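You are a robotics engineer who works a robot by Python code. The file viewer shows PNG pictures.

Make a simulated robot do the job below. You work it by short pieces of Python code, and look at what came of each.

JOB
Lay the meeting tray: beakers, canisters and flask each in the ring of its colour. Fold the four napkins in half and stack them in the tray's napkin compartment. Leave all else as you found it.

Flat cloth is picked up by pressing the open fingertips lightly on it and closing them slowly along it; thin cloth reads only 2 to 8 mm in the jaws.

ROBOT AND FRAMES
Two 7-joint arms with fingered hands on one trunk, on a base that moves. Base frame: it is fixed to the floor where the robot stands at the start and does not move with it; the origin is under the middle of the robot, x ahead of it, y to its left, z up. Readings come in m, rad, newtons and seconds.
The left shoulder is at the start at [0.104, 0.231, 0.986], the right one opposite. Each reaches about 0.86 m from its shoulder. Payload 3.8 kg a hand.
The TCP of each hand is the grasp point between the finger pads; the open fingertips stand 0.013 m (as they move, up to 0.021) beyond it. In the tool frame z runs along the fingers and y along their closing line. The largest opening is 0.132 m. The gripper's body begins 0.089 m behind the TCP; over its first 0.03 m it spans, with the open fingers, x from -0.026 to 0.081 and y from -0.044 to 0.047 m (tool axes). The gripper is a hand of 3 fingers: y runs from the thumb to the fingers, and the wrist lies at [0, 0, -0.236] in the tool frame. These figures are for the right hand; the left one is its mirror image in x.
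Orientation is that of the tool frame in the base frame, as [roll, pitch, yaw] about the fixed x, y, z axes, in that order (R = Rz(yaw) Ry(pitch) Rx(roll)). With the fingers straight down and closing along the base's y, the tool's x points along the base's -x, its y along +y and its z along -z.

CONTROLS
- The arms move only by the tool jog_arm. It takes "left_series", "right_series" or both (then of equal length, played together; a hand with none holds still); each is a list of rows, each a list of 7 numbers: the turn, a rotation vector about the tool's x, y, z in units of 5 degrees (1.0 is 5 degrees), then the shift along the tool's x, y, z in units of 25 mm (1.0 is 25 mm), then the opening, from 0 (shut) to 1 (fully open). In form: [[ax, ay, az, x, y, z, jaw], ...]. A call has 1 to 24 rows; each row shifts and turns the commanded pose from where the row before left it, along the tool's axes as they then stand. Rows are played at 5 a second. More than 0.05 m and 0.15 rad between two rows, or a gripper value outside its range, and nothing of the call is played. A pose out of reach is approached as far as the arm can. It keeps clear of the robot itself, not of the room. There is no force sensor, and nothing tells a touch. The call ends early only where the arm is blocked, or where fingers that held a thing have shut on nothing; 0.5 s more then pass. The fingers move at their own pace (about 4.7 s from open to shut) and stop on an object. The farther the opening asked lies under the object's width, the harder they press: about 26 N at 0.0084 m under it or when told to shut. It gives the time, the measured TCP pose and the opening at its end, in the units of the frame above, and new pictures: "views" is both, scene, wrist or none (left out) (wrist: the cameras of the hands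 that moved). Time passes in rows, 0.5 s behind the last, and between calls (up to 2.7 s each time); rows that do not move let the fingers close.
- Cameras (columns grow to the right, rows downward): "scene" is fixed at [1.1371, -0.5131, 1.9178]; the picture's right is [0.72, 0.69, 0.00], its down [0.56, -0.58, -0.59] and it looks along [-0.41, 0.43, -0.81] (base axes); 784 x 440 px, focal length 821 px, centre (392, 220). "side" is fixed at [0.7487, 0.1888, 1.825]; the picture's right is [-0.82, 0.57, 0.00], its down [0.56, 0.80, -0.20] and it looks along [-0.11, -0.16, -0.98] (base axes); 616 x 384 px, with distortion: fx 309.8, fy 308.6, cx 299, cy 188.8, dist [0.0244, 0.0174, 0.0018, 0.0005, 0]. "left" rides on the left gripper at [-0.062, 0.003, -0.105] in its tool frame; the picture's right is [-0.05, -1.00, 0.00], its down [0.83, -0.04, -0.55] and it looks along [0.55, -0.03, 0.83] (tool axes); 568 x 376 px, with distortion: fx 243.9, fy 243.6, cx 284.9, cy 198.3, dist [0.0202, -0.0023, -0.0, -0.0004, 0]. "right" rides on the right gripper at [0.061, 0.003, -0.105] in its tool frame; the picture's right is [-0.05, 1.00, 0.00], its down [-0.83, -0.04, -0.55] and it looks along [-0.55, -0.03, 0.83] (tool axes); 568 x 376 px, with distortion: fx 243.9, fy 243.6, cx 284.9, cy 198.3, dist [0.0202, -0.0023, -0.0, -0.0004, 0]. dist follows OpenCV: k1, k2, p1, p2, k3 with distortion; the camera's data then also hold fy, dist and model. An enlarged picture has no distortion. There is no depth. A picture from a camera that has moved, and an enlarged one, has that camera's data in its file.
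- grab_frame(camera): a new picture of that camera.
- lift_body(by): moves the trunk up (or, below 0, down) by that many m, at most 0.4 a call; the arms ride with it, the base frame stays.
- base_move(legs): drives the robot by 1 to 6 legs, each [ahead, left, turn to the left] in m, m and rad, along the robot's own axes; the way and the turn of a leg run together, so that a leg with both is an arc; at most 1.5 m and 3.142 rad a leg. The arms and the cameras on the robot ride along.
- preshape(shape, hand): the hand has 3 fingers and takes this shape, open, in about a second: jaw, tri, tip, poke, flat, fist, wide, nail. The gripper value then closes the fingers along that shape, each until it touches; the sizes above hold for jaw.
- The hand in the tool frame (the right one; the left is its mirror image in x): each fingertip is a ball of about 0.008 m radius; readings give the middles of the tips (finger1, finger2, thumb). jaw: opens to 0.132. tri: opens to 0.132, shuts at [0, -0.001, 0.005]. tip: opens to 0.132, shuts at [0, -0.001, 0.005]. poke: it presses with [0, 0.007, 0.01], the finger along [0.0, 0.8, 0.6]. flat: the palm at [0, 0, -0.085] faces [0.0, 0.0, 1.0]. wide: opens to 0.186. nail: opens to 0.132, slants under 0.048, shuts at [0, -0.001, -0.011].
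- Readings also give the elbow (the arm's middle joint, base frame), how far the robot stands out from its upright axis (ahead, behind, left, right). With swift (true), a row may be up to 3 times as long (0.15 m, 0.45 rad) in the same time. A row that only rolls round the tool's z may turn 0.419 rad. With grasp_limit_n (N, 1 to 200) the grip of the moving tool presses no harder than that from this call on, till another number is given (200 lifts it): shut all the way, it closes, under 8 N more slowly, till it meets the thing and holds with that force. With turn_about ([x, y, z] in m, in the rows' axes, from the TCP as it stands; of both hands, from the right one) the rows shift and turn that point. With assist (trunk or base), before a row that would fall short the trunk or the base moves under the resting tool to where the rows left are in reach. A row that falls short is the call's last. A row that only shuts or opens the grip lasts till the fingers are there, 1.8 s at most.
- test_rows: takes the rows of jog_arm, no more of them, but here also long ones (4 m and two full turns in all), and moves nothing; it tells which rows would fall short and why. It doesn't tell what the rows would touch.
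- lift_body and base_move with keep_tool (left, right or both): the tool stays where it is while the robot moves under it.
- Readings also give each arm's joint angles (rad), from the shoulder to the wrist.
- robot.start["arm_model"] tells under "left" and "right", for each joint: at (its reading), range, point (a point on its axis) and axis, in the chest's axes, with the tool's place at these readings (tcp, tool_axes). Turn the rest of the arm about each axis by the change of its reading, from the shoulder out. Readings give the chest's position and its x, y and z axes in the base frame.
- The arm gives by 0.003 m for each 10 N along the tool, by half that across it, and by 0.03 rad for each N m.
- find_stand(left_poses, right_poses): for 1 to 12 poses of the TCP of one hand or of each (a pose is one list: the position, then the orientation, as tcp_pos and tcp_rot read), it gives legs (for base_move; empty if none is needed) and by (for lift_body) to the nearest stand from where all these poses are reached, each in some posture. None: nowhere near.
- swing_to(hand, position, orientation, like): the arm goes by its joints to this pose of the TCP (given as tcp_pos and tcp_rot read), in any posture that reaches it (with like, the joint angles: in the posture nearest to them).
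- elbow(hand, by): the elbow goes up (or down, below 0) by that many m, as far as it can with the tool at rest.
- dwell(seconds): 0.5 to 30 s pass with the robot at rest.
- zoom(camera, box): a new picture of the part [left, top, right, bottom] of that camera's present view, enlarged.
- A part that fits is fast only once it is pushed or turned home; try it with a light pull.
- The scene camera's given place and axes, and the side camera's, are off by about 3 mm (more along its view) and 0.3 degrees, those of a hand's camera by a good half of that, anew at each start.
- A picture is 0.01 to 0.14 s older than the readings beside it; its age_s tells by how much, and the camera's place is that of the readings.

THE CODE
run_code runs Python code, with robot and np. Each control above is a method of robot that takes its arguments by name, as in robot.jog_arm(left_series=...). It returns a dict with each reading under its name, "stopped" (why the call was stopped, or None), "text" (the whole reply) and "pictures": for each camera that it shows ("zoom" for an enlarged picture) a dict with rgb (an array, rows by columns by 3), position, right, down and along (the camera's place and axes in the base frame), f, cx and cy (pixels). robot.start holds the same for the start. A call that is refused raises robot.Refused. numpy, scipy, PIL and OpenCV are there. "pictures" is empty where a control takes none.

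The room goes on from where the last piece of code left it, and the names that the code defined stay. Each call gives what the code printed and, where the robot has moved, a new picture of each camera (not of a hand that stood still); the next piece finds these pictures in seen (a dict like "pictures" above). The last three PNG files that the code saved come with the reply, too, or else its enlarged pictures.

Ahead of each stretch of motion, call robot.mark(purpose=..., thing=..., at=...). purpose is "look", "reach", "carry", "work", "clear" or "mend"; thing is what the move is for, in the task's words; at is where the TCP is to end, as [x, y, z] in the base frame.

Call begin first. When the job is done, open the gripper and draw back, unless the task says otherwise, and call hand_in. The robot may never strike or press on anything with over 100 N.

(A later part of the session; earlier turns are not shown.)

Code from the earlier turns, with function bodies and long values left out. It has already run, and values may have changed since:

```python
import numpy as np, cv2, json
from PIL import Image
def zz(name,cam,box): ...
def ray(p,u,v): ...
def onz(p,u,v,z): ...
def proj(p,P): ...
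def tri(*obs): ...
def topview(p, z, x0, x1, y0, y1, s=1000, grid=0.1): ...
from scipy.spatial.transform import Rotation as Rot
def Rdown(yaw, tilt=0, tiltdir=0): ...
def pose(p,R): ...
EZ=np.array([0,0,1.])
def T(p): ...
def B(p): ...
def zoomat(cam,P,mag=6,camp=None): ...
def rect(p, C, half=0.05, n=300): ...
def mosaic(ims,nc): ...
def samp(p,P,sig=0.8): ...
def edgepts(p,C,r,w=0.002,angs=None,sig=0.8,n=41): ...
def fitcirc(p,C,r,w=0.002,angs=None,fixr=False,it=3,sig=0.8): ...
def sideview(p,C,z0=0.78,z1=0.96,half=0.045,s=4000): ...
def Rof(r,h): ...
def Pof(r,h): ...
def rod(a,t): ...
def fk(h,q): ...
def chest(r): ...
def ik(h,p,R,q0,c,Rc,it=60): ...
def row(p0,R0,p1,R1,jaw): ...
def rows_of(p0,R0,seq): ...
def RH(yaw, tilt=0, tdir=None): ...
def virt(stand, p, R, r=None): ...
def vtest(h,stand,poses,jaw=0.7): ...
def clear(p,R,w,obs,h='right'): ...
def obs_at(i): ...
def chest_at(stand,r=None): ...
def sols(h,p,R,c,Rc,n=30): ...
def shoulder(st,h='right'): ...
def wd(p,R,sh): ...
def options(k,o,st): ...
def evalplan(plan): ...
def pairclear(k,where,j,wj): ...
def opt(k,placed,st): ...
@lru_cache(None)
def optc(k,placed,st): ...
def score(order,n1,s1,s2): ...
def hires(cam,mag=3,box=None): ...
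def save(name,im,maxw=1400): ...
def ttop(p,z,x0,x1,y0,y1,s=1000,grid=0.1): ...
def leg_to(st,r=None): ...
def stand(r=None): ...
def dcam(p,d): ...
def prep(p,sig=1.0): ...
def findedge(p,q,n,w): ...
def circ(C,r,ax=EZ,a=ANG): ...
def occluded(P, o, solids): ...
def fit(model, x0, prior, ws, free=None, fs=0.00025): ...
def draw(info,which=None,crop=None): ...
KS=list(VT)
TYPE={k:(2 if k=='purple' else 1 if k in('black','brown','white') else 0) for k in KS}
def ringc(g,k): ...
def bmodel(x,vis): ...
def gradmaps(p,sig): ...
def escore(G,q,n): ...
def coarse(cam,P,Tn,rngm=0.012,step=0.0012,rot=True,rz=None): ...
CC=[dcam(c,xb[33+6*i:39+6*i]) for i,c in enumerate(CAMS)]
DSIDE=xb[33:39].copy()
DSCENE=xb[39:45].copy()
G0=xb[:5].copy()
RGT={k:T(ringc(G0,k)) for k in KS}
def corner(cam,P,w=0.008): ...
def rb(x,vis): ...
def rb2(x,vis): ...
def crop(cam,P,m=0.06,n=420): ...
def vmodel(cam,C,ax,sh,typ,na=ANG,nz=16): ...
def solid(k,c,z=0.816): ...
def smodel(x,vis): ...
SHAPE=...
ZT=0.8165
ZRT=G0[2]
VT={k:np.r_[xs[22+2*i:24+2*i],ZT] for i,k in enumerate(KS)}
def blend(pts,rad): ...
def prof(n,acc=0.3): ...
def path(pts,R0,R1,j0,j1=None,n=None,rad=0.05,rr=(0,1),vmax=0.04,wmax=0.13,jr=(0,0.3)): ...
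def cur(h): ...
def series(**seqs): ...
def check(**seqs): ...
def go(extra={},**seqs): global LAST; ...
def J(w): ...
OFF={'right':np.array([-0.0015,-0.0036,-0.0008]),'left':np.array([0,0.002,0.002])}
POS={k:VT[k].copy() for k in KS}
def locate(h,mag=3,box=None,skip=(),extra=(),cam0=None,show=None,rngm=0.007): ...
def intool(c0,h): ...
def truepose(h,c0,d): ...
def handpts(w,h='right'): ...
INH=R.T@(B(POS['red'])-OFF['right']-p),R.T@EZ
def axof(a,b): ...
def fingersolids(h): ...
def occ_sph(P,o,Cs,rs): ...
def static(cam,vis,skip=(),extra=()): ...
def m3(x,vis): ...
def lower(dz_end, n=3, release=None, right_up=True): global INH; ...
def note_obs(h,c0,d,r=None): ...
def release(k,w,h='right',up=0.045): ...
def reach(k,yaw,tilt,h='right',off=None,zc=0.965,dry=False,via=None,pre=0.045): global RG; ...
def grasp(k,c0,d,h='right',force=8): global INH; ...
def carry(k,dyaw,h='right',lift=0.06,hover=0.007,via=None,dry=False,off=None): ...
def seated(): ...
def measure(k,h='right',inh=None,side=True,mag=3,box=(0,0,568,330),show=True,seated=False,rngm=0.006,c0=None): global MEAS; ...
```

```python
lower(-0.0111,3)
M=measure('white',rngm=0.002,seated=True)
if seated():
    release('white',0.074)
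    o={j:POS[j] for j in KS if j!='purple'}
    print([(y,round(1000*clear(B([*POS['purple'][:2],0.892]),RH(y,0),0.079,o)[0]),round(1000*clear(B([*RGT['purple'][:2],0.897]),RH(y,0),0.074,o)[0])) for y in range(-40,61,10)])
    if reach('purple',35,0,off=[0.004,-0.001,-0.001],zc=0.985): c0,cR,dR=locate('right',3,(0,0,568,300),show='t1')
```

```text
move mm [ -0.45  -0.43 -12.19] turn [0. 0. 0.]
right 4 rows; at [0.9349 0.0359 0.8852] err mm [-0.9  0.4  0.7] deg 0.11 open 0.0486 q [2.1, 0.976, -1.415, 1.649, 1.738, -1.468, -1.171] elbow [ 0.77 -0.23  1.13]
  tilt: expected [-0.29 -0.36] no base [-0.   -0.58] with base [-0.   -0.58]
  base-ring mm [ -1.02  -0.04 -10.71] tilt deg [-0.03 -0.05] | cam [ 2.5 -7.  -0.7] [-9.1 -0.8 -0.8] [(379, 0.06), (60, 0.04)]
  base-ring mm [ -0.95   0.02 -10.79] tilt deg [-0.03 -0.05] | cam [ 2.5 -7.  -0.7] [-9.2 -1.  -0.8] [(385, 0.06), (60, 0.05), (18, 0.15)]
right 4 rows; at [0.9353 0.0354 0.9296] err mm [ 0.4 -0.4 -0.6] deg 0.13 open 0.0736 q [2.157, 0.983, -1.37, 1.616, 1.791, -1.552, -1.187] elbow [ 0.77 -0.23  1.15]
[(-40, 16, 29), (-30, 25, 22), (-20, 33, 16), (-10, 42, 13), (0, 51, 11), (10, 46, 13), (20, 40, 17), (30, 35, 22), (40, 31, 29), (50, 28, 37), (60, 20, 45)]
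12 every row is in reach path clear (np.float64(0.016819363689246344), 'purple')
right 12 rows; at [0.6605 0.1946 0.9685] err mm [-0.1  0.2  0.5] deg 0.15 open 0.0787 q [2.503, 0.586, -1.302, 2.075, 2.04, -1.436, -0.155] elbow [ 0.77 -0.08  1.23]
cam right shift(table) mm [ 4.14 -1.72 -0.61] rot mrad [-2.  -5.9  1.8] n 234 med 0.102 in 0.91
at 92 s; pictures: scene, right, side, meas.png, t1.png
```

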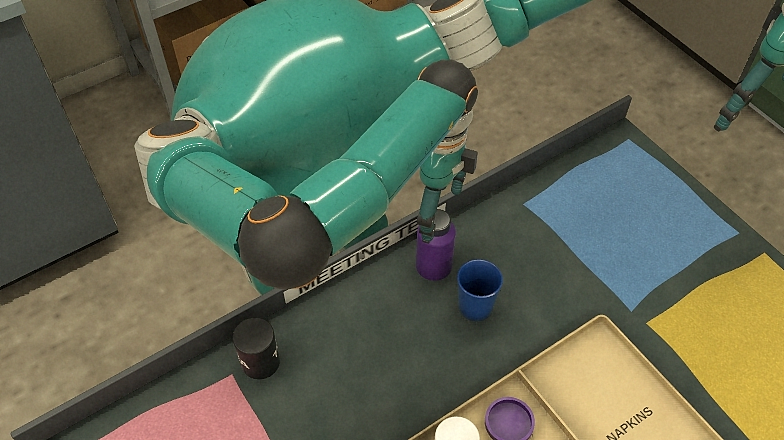

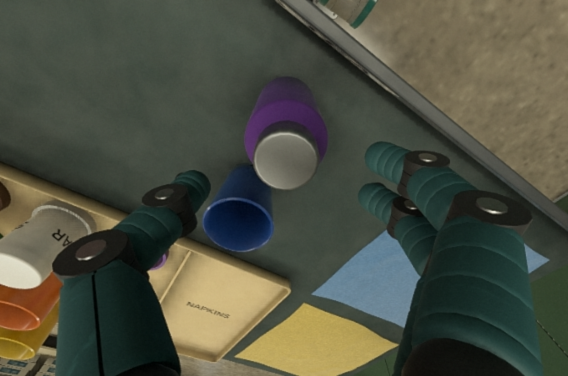

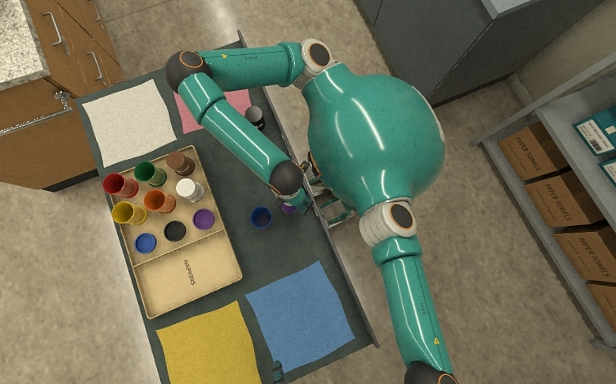

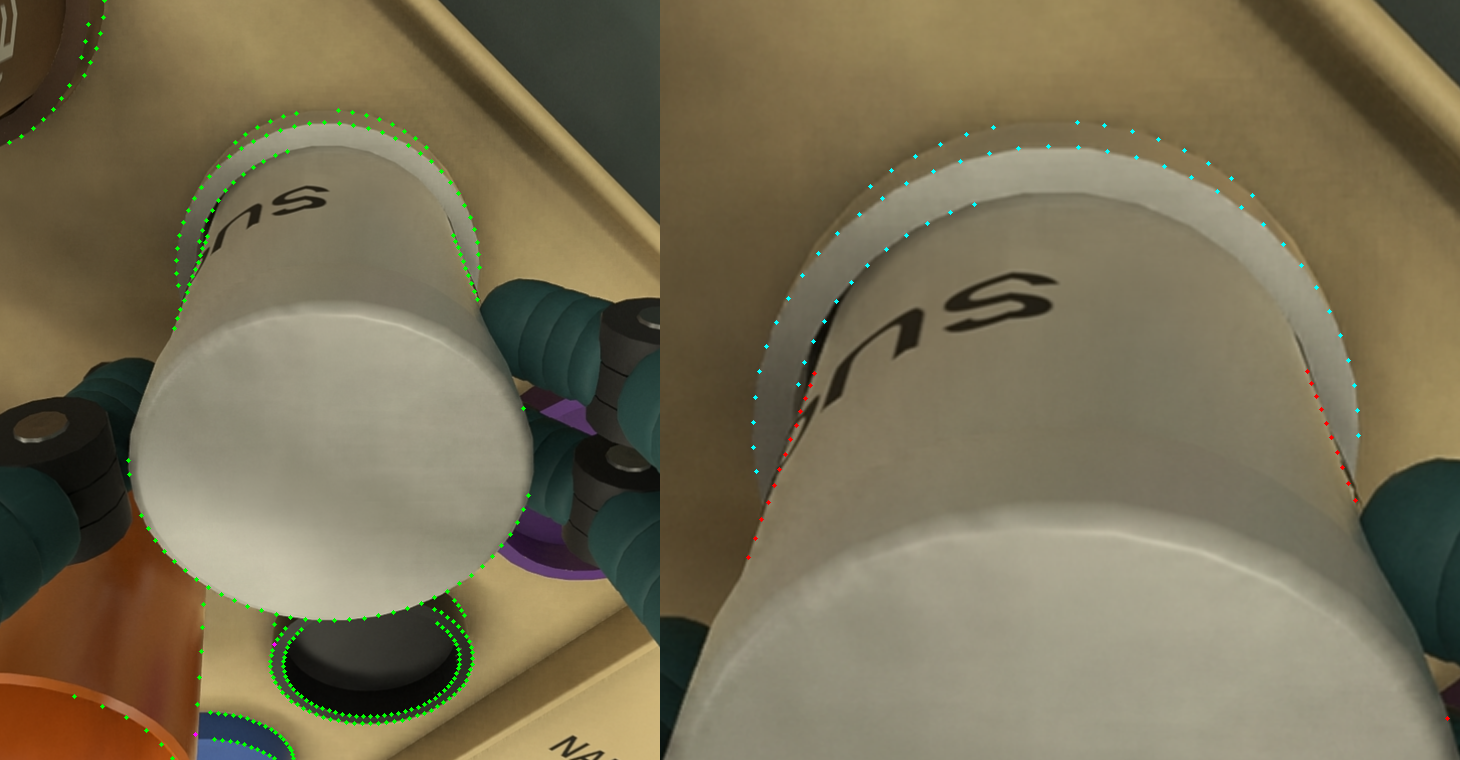

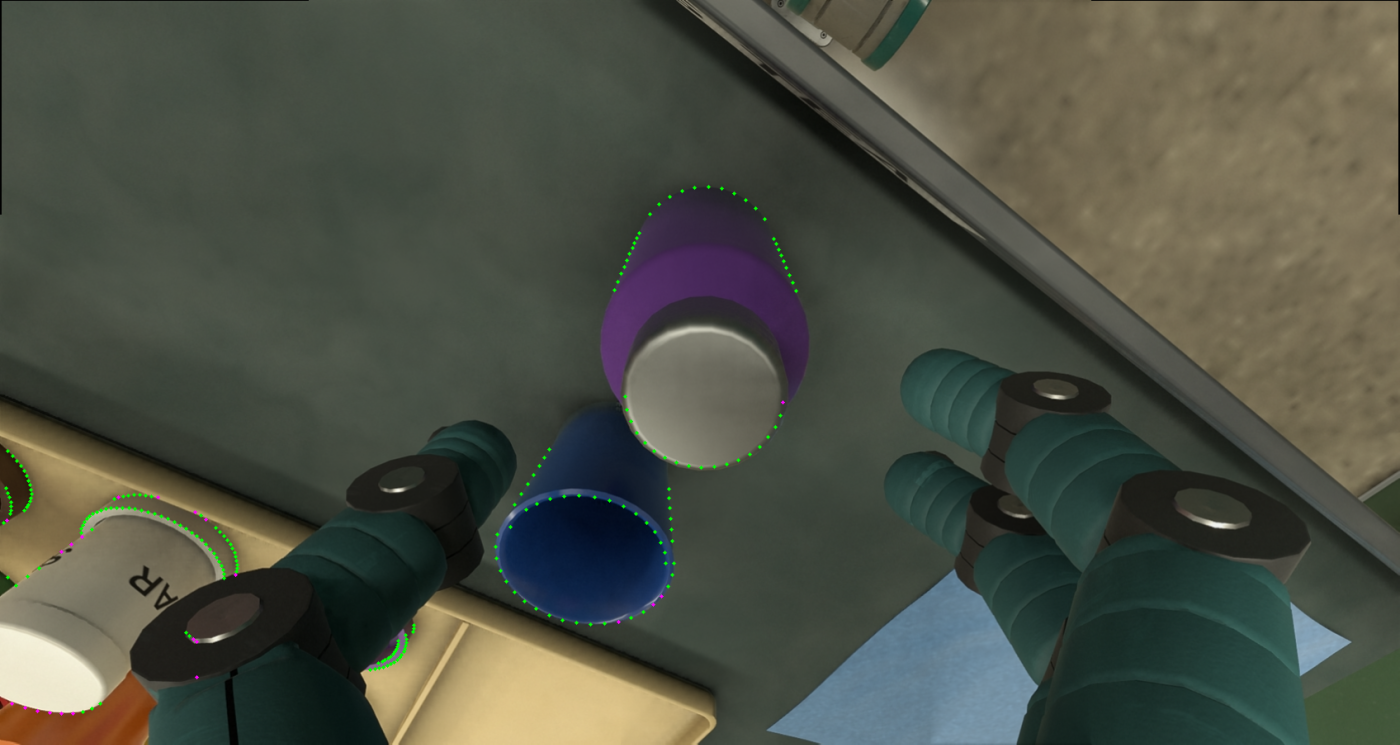

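```python
note_obs('right',c0,dR)
cz=prep(dcam(zoomat('scene',B(VT['purple'])+EZ*0.05,5),DSCENE))
def mf(x,vis):
    return [(cam,)+vmodel(cam,B([x[7],x[8],ZT]),EZ,x[:7],2) for cam in [cR,cz]+CC[:3]]
x0=np.r_[0.029,0.029,0.085,0.001,0.0187,0.127,0.003,VT['purple'][:2]]
xf,info=fit(mf,x0,lambda x:(x-x0)/0.002,[0.0015,0.001,0.0007],[0,1,3,4,5,6,7,8]);print(xf*1000,[(int(ok.sum()),round(float(np.median(abs(e)))*1000,2)) for c,P,ok,e in info if ok.any()])
SHAPE[2]=list(xf[:7])
if grasp('purple',c0,dR,force=16):
    if carry('purple',0,lift=0.06,hover=0.008,off=[0.002,-0.006,-0.001],via=[(0.72,0.10),(0.84,0.11)]): M=measure('purple')
```

```text
[ 29.0398  28.9491  85.       2.3441  18.1747 127.2946   2.666  665.4491
 193.8977] [(90, 0.13), (84, 0.13), (83, 0.16), (99, 0.19), (80, 0.21)]
step [ -0.6   0.6 -76.1] clear (np.float64(0.03241210899770664), 'rail')
right 6 rows; at [0.6599 0.1945 0.8919] err mm [ 0.  -0.6 -0.5] deg 0.29 open 0.05 q [2.393, 0.525, -1.431, 2.142, 1.859, -1.321, -0.089] elbow [ 0.78 -0.07  1.19]
[[0.0118, 0.0316, 0.0054], [-0.012, 0.0326, 0.0052], [0.0004, -0.0348, 0.0041]]
13 every row is in reach hand (np.float64(0.035992360810997895), 'white') load (np.float64(0.02391520697988179), 'blue')
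right 13 rows; at [0.9366 0.1298 0.9166] err mm [ 0.1 -0.1 -0. ] deg 0.17 open 0.05 q [2.229, 0.684, -1.436, 1.374, 1.826, -1.562, -1.016] elbow [ 0.8  -0.13  1.15]
  tilt: expected [ 0.02 -0.13] no base [ 0.03 -0.37] with base [ 0.04 -0.37]
  base-ring mm [ 1.02 -1.79  9.35] tilt deg [ 0.01 -0.09] | cam [ 3.4 -6.8  0. ] [-4.9 -0.7 -0.1] [(285, 0.1), (89, 0.05)]
  base-ring mm [ 0.93 -1.83  9.17] tilt deg [ 0.18 -0.  ] | cam [ 3.4 -6.8  0. ] [-5.  -0.8  0. ] [(287, 0.1), (90, 0.07), (35, 0.41)]
at 98 s; pictures: scene, right, side, meas.png
```

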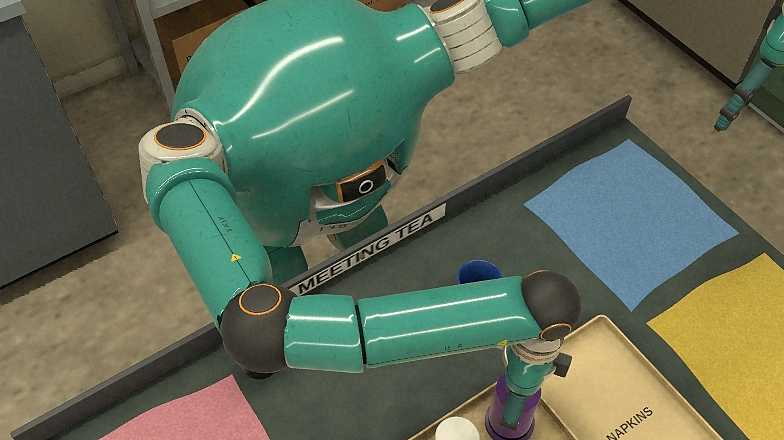

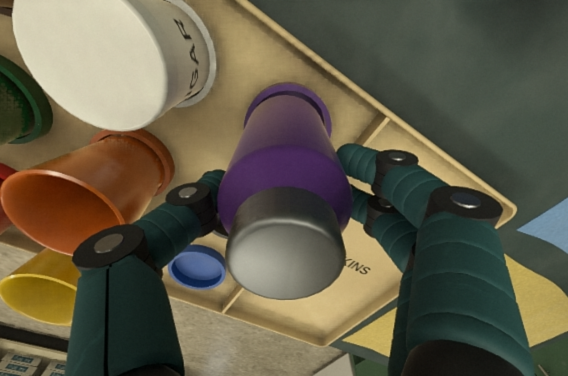

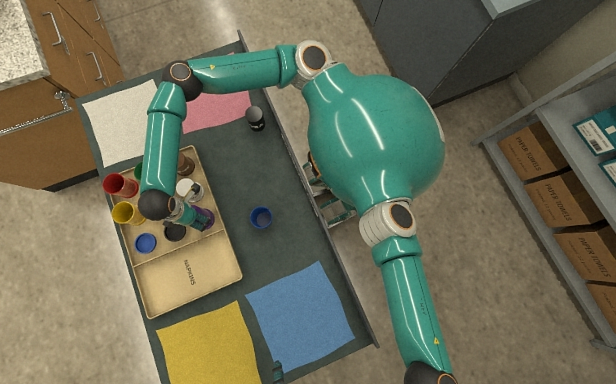

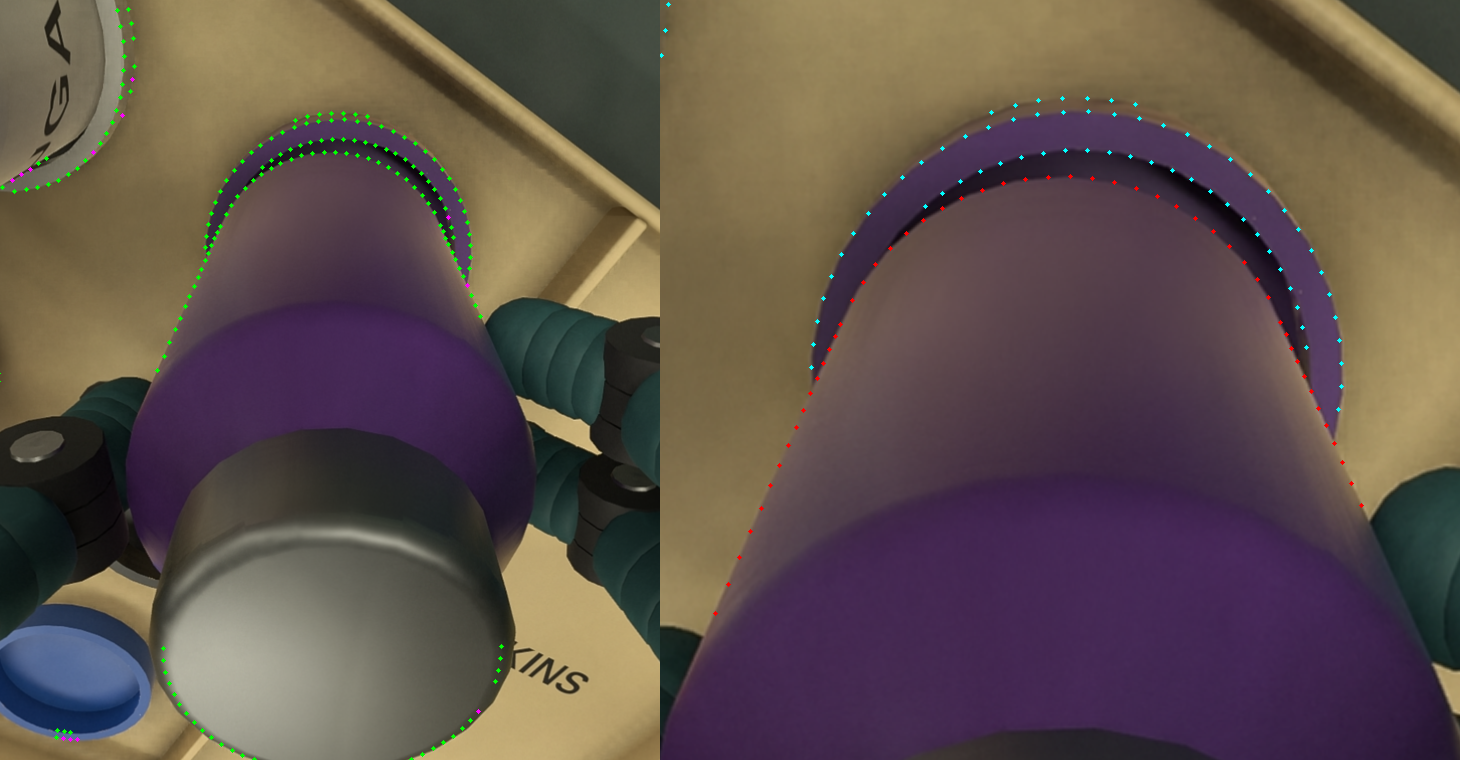

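```python
note_obs('right',MEAS['c0'],MEAS['x'])
lower(0.0015,2)
M=measure('purple',rngm=0.002)
```

```text
move mm [-0.93  1.83 -7.67] turn [0. 0. 0.]
right 2 rows; at [0.9358 0.132  0.9094] err mm [0.1 0.5 0.5] deg 0.0 open 0.05 q [2.218, 0.679, -1.44, 1.377, 1.817, -1.552, -1.009] elbow [ 0.8  -0.13  1.14]
  tilt: expected [ 0.18 -0.  ] no base [ 0.16 -0.34] with base [ 0.15 -0.38]
  base-ring mm [0.17 0.72 2.05] tilt deg [ 0.23 -0.05] | cam [ 4.  -6.6  0.2] [-5.9  1.5  0.1] [(268, 0.09), (89, 0.05)]
  base-ring mm [0.08 0.7  2.  ] tilt deg [ 0.27 -0.01] | cam [ 3.9 -6.6  0.1] [-6.   1.4  0.2] [(272, 0.09), (89, 0.06), (36, 0.18)]
at 99 s; pictures: scene, right, side, meas.png
```

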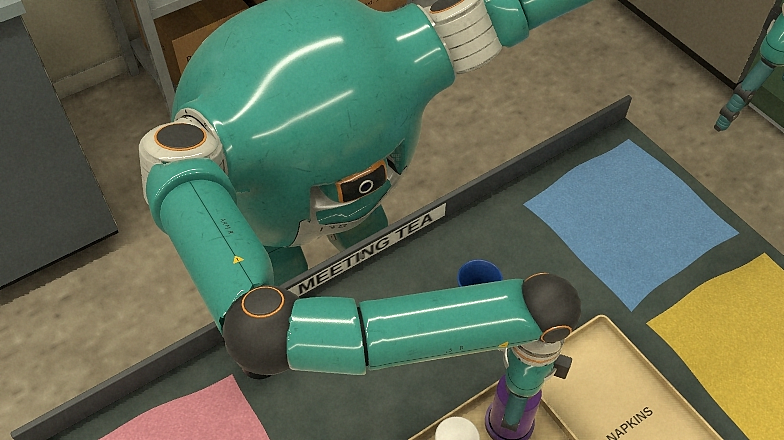

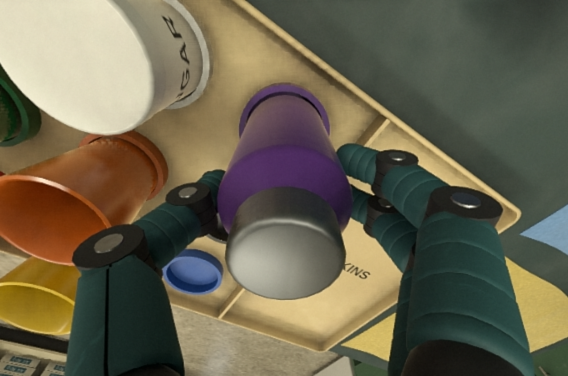

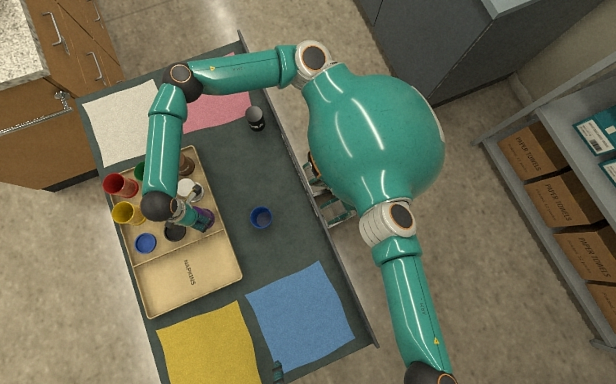

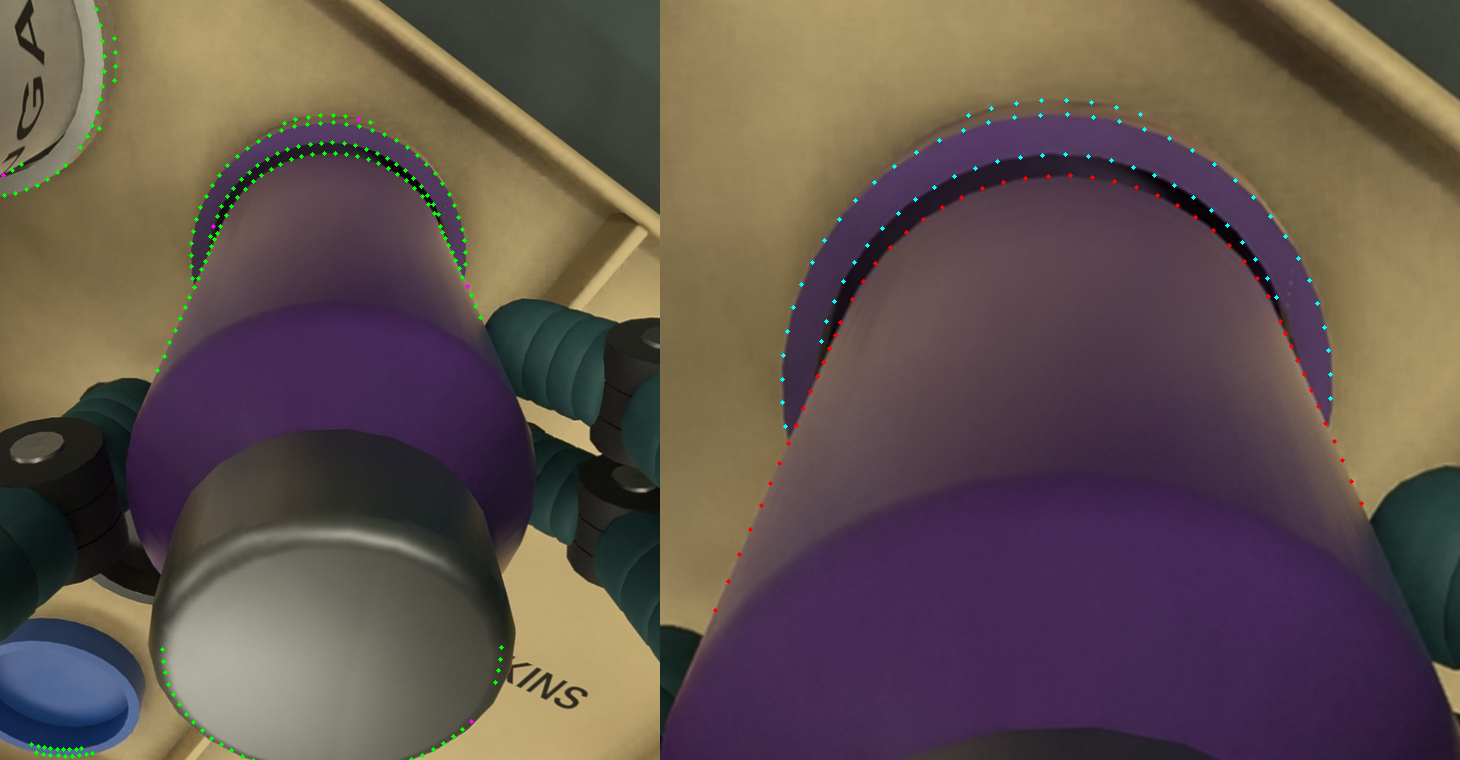

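```python
def damp(g=0.6):
    c=ringc(G0,MEAS['k']);MEAS['C'][:2]=c[:2]+(MEAS['C'][:2]-c[:2])*g
damp();lower(-0.0111,3)
M=measure('purple',rngm=0.002,seated=True)
if seated():
    release('purple',0.076,up=0.08)
    o={j:POS[j] for j in KS if j!='blue'};sh_=shoulder(stand())
    for t in(26,30):print(t,[(y,round(float(wd(B([*POS['blue'][:2],0.882]),RH(y,t),sh_)),3),round(1000*clear(B([*RGT['blue'][:2],0.887]),RH(y,t),0.08,o)[0]),round(float(wd(B([*RGT['blue'][:2],0.91]),RH(y,t),sh_)),3)) for y in range(0,71,10)])
    if reach('blue',25,28,off=[0.004,-0.002,-0.001],zc=0.985): c0,cR,dR=locate('right',3,(0,0,568,300),show='t1')
```

```text
move mm [ -0.05  -0.42 -13.1 ] turn [0. 0. 0.]
right 4 rows; at [0.9352 0.1318 0.8966] err mm [-0.5  0.2  0.3] deg 0.08 open 0.05 q [2.213, 0.681, -1.47, 1.391, 1.819, -1.517, -1.004] elbow [ 0.8  -0.13  1.14]
  tilt: expected [ 0.23 -0.05] no base [ 0.88 -0.13] with base [ 0.89 -0.13]
  base-ring mm [ -0.84   0.25 -11.58] tilt deg [1.07 0.23] | cam [ 4.  -6.6  0.1] [-5.8  2.1  0. ] [(240, 0.09), (59, 0.07)]
  base-ring mm [ -0.81   0.29 -11.43] tilt deg [0.99 0.14] | cam [ 4.1 -6.6  0.2] [-5.4  2.3  0. ] [(238, 0.09), (59, 0.07), (11, 0.32)]
right 4 rows; at [0.9345 0.132  0.9771] err mm [-0.7  0.1  0.5] deg 0.08 open 0.0758 q [2.321, 0.682, -1.412, 1.307, 1.895, -1.651, -1.042] elbow [ 0.79 -0.13  1.18]
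26 [(0, 0.352, 2, 0.597), (10, 0.338, 1, 0.592), (20, 0.326, 2, 0.59), (30, 0.318, 6, 0.592), (40, 0.313, 13, 0.598), (50, 0.312, 19, 0.607), (60, 0.316, 27, 0.619), (70, 0.323, 30, 0.634)]
30 [(0, 0.345, 2, 0.583), (10, 0.328, 0, 0.577), (20, 0.314, 1, 0.575), (30, 0.304, 5, 0.578), (40, 0.298, 10, 0.585), (50, 0.298, 17, 0.595), (60, 0.302, 23, 0.609), (70, 0.311, 23, 0.626)]
8 every row is in reach path clear (np.float64(0.01634974596943249), 'blue')
right 8 rows; at [0.7567 0.2033 0.9265] err mm [ 1.   0.1 -1.5] deg 0.22 open 0.0874 q [2.445, 0.644, -1.468, 2.272, 1.388, -1.349, 0.225] elbow [ 0.78 -0.11  1.21]
cam right shift(table) mm [ 4.7  -1.7  -1.57] rot mrad [ -6.1 -11.1  -3.9] n 337 med 0.119 in 0.84
at 105 s; pictures: scene, right, side, meas.png, t1.png
```

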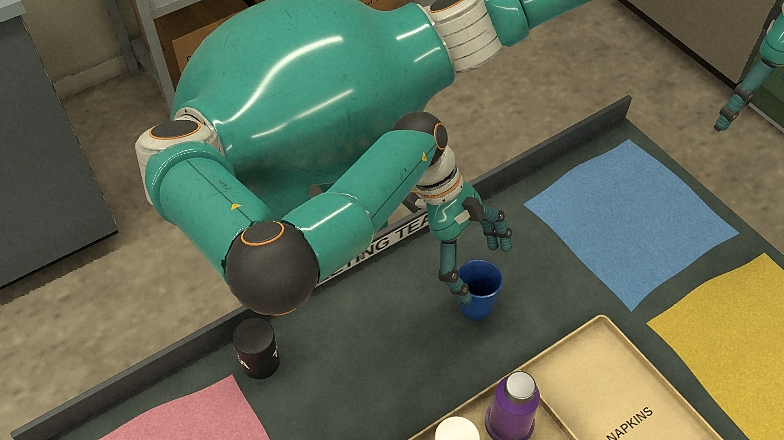

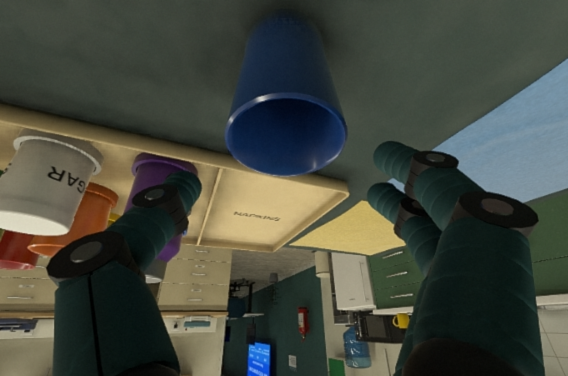

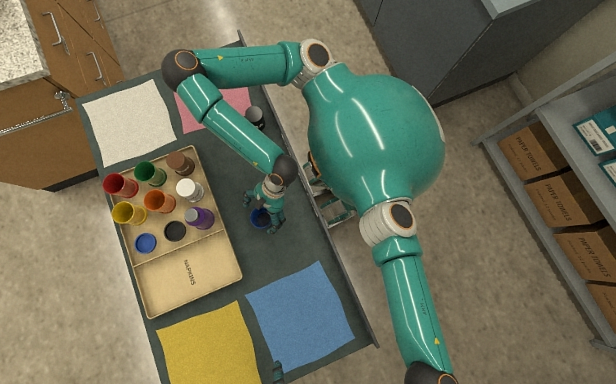

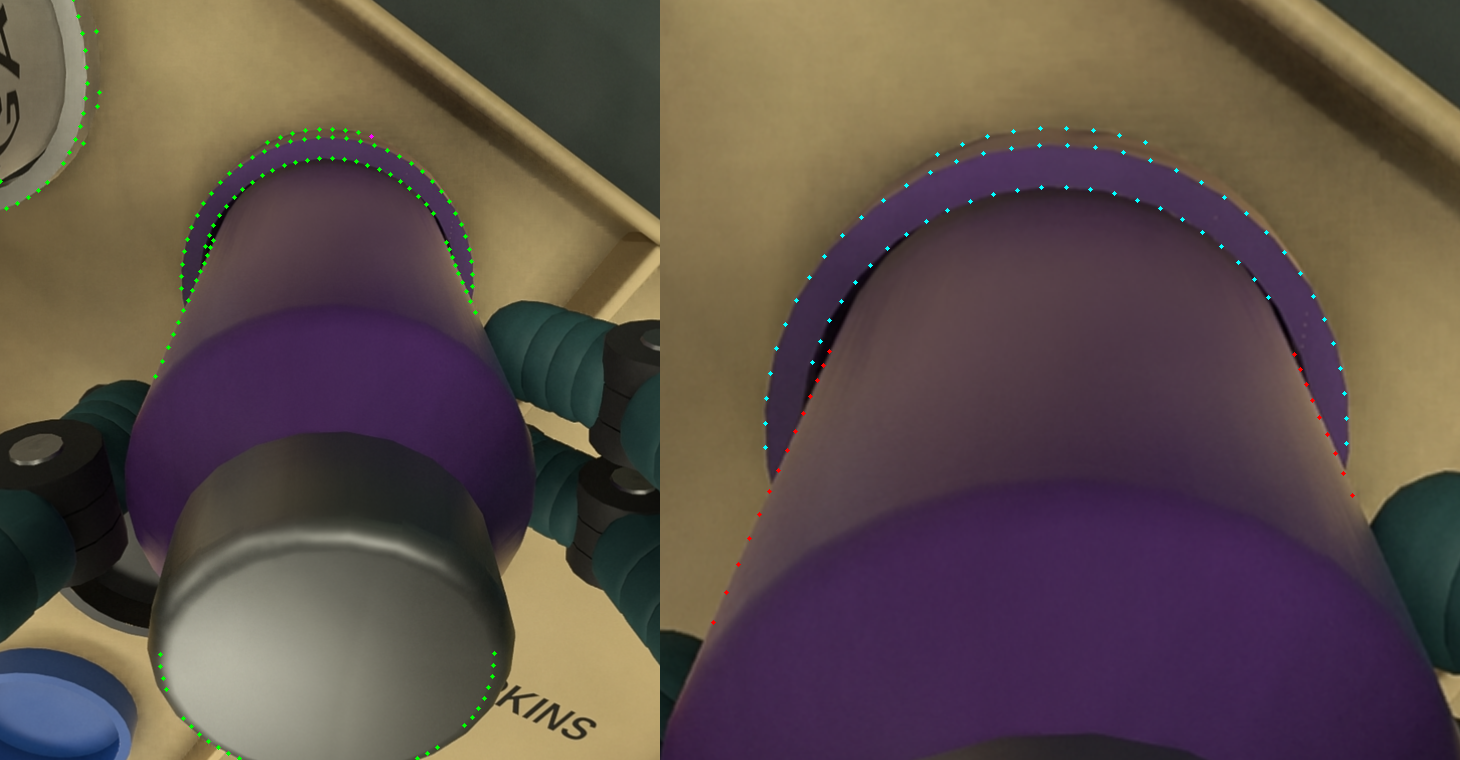

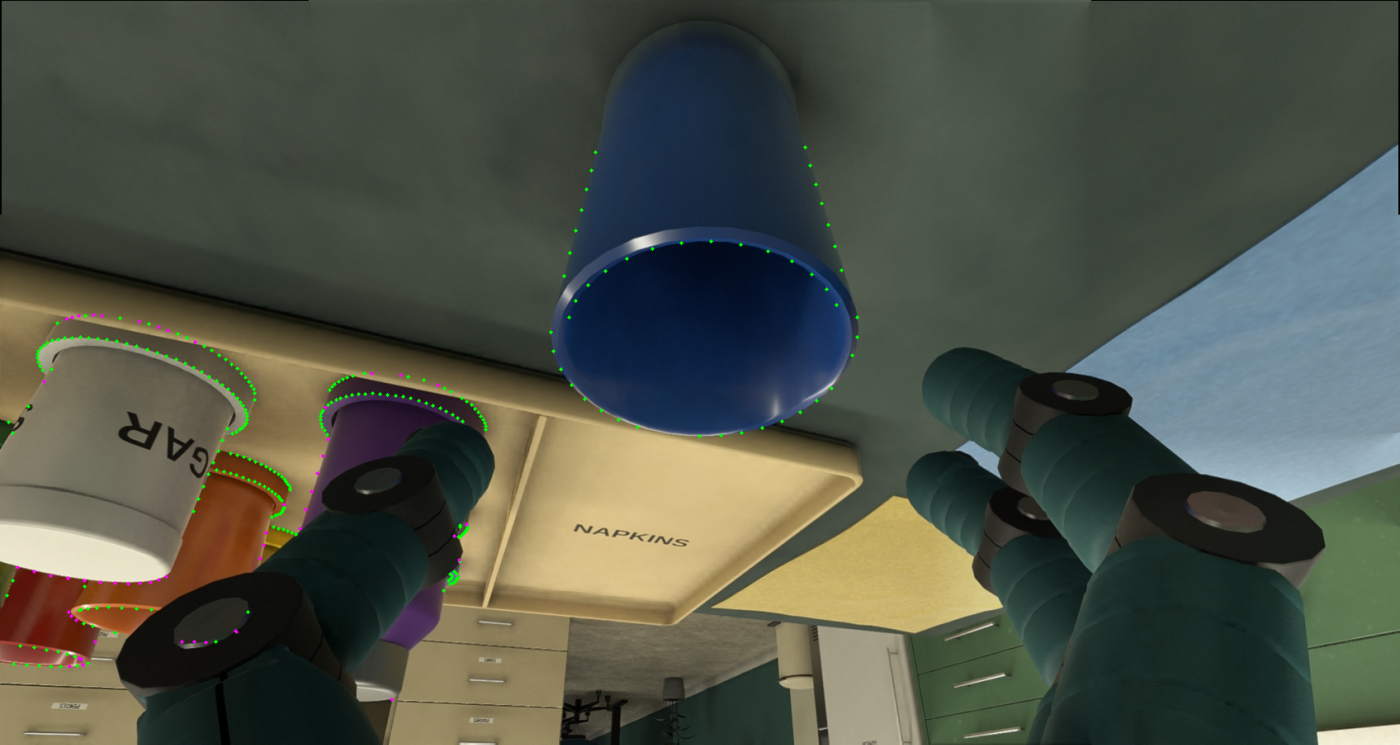

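```python
note_obs('right',c0,dR)
if grasp('blue',c0,dR,force=8):
    if carry('blue',21,lift=0.07,hover=0.009,off=[0.003,-0.0095,-0.0012],via=[(0.90,0.225),(1.03,0.215)]): M=measure('blue')
```

```text
step [ -2.5   0.3 -43.8] clear (np.float64(0.08198673181507934), 'rail')
right 6 rows; at [0.7543 0.2037 0.8834] err mm [0.2 0.1 0.7] deg 0.24 open 0.0554 q [2.384, 0.6, -1.548, 2.293, 1.262, -1.318, 0.29] elbow [ 0.78 -0.1   1.19]
[[0.0123, 0.0335, 0.0046], [-0.0122, 0.0338, 0.0043], [0.0002, -0.0392, 0.0037]]
16 every row is in reach hand (np.float64(0.025715524702976625), 'purple') load (np.float64(0.03387540399657535), 'purple')
right 16 rows; at [1.127  0.1307 0.9074] err mm [-0.1 -1.2 -1.5] deg 0.48 open 0.0552 q [2.079, 0.592, -1.326, 0.82, 1.712, -1.145, -1.703] elbow [ 0.8  -0.12  1.1 ]
  tilt: expected [ 0.41 -0.24] no base [ 0.67 -0.7 ] with base [ 0.75 -0.6 ]
  base-ring mm [-0.37 -3.03  6.92] tilt deg [0.49 0.22] | cam [ 3.3 -8.9 -1.2] [-14.6  -4.8  -3.5] [(159, 0.08), (107, 0.1)]
  base-ring mm [-0.36 -2.9   6.68] tilt deg [ 1.06 -0.01] | cam [ 4.7 -9.5 -1. ] [-12.4   3.2   0.5] [(153, 0.09), (110, 0.12), (55, 0.18)]
at 111 s; pictures: scene, right, side, meas.png
```

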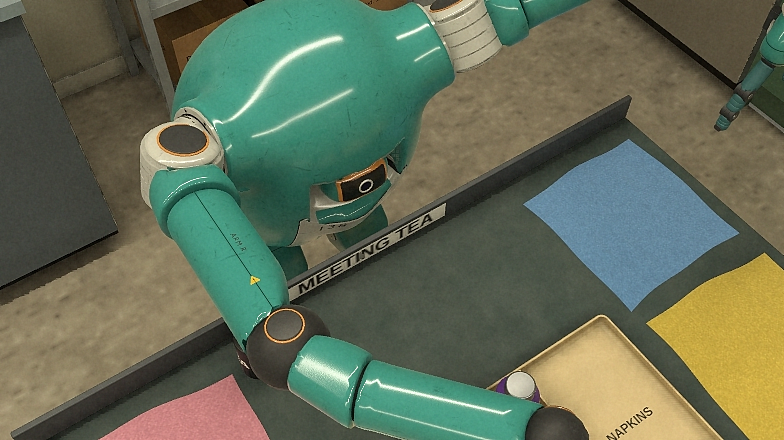

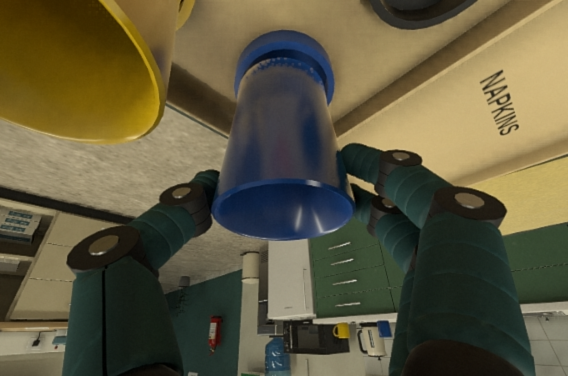

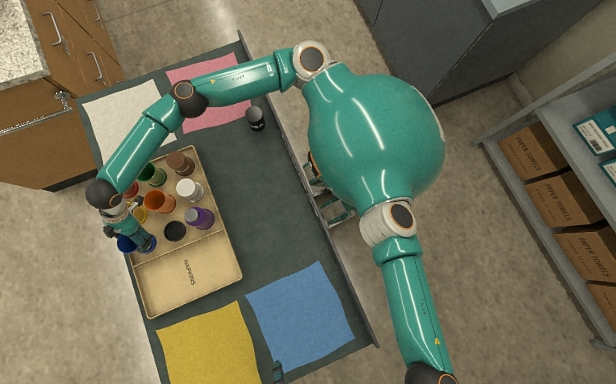

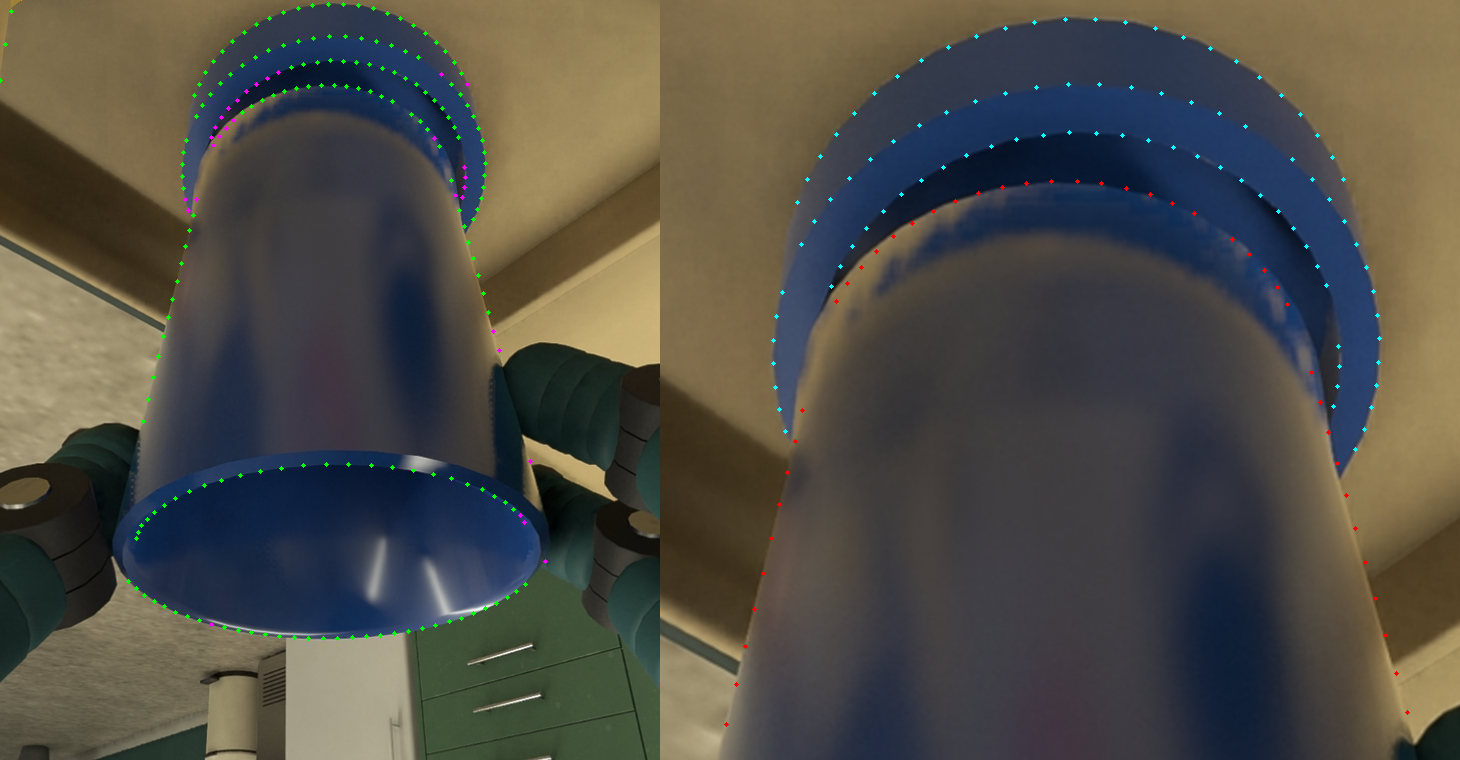

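```python
damp(0.9);lower(-0.0111,3,right_up=False)
M=measure('blue',rngm=0.002,seated=True)
p,R=cur('right');print(clear(p+OFF['right'],R,0.080,{j:POS[j] for j in KS if j!='blue'}))
if seated(): release('blue',0.080,up=0.09)
```

```text
move mm [  0.32   2.61 -17.78] turn [0. 0. 0.]
right 5 rows; at [1.1275 0.1333 0.8896] err mm [ 0.2  0.1 -0. ] deg 0.11 open 0.0552 q [2.075, 0.585, -1.375, 0.822, 1.738, -1.103, -1.702] elbow [ 0.81 -0.11  1.09]
  tilt: expected [0.99 0.06] no base [ 0.53 -0.56] with base [ 0.57 -0.56]
  base-ring mm [  0.59  -0.21 -10.82] tilt deg [0.4  0.19] | cam [ 3.7 -9.1 -1.4] [-13.7  -2.9  -2. ] [(162, 0.08), (85, 0.08)]
  base-ring mm [  0.61  -0.08 -10.78] tilt deg [0.48 0.04] | cam [ 4.  -9.3 -1.4] [-12.6  -1.8  -0.8] [(167, 0.09), (83, 0.08), (33, 0.1)]
(np.float64(0.014511426617488495), 'yellow')
right 4 rows; at [1.1275 0.1335 0.9797] err mm [-0.   0.2  0.1] deg 0.12 open 0.0793 q [2.203, 0.564, -1.302, 0.703, 1.756, -1.269, -1.745] elbow [ 0.8  -0.1   1.14]
at 115 s; pictures: scene, right, side, meas.png
```

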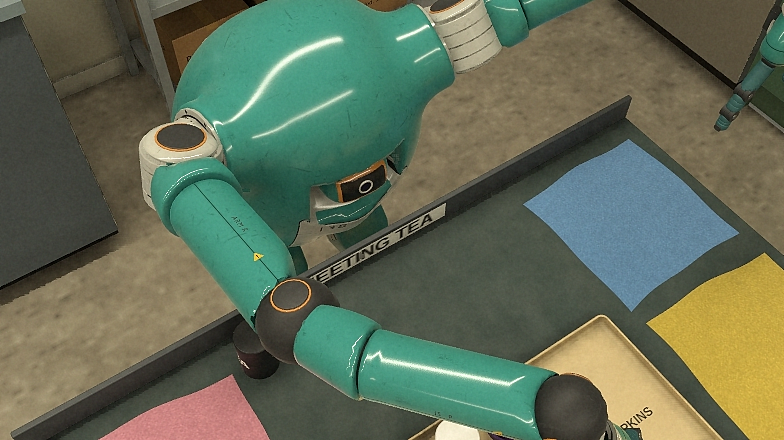

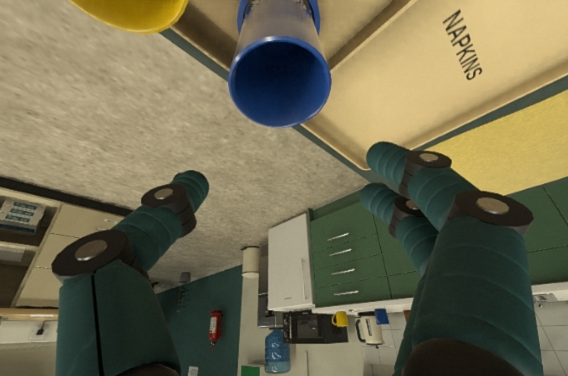

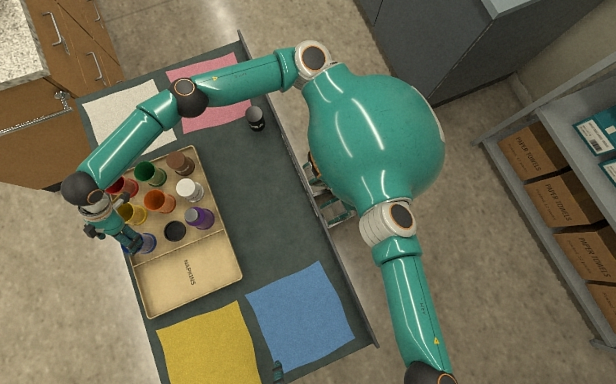

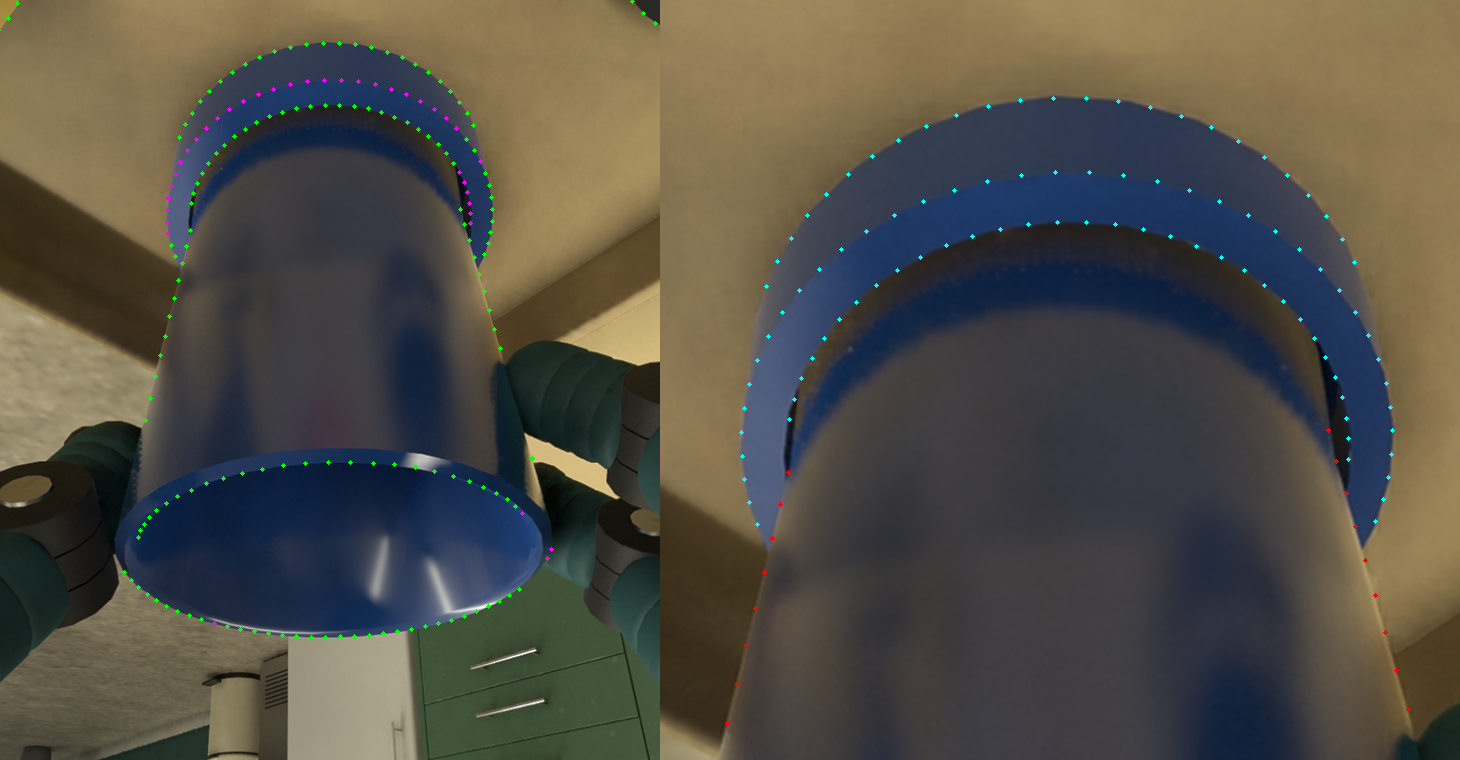

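```python
im=ttop(CC[0],0.8176,0.58,1.22,-0.47,0.69,1200,0.05);save('t1',im)
# tray rim height and inner bounds from the stored calibrated views
def line(a,b,n=30): 
    a=B(a);b=B(b);return a+np.linspace(0,1,n)[:,None]*(b-a),np.tile((b-a)/np.linalg.norm(b-a),(n,1))
for z in(0.836,0.840,0.844):
    ims=[ttop(c,z,0.86,0.96,0.14,0.38,2000,0.02) for c in CC[:3]]
    save('z%d'%round(z*1000),np.hstack(ims))
save('t2',np.vstack([np.array(Image.open('z%d.png'%z)) for z in(836,840,844)]))
save('t3',ttop(CC[0],0.840,0.86,1.22,0.13,0.40,2500,0.02));save('t1',im)
```

```text
at 115 s; pictures: t2.png, t3.png, t1.png
```

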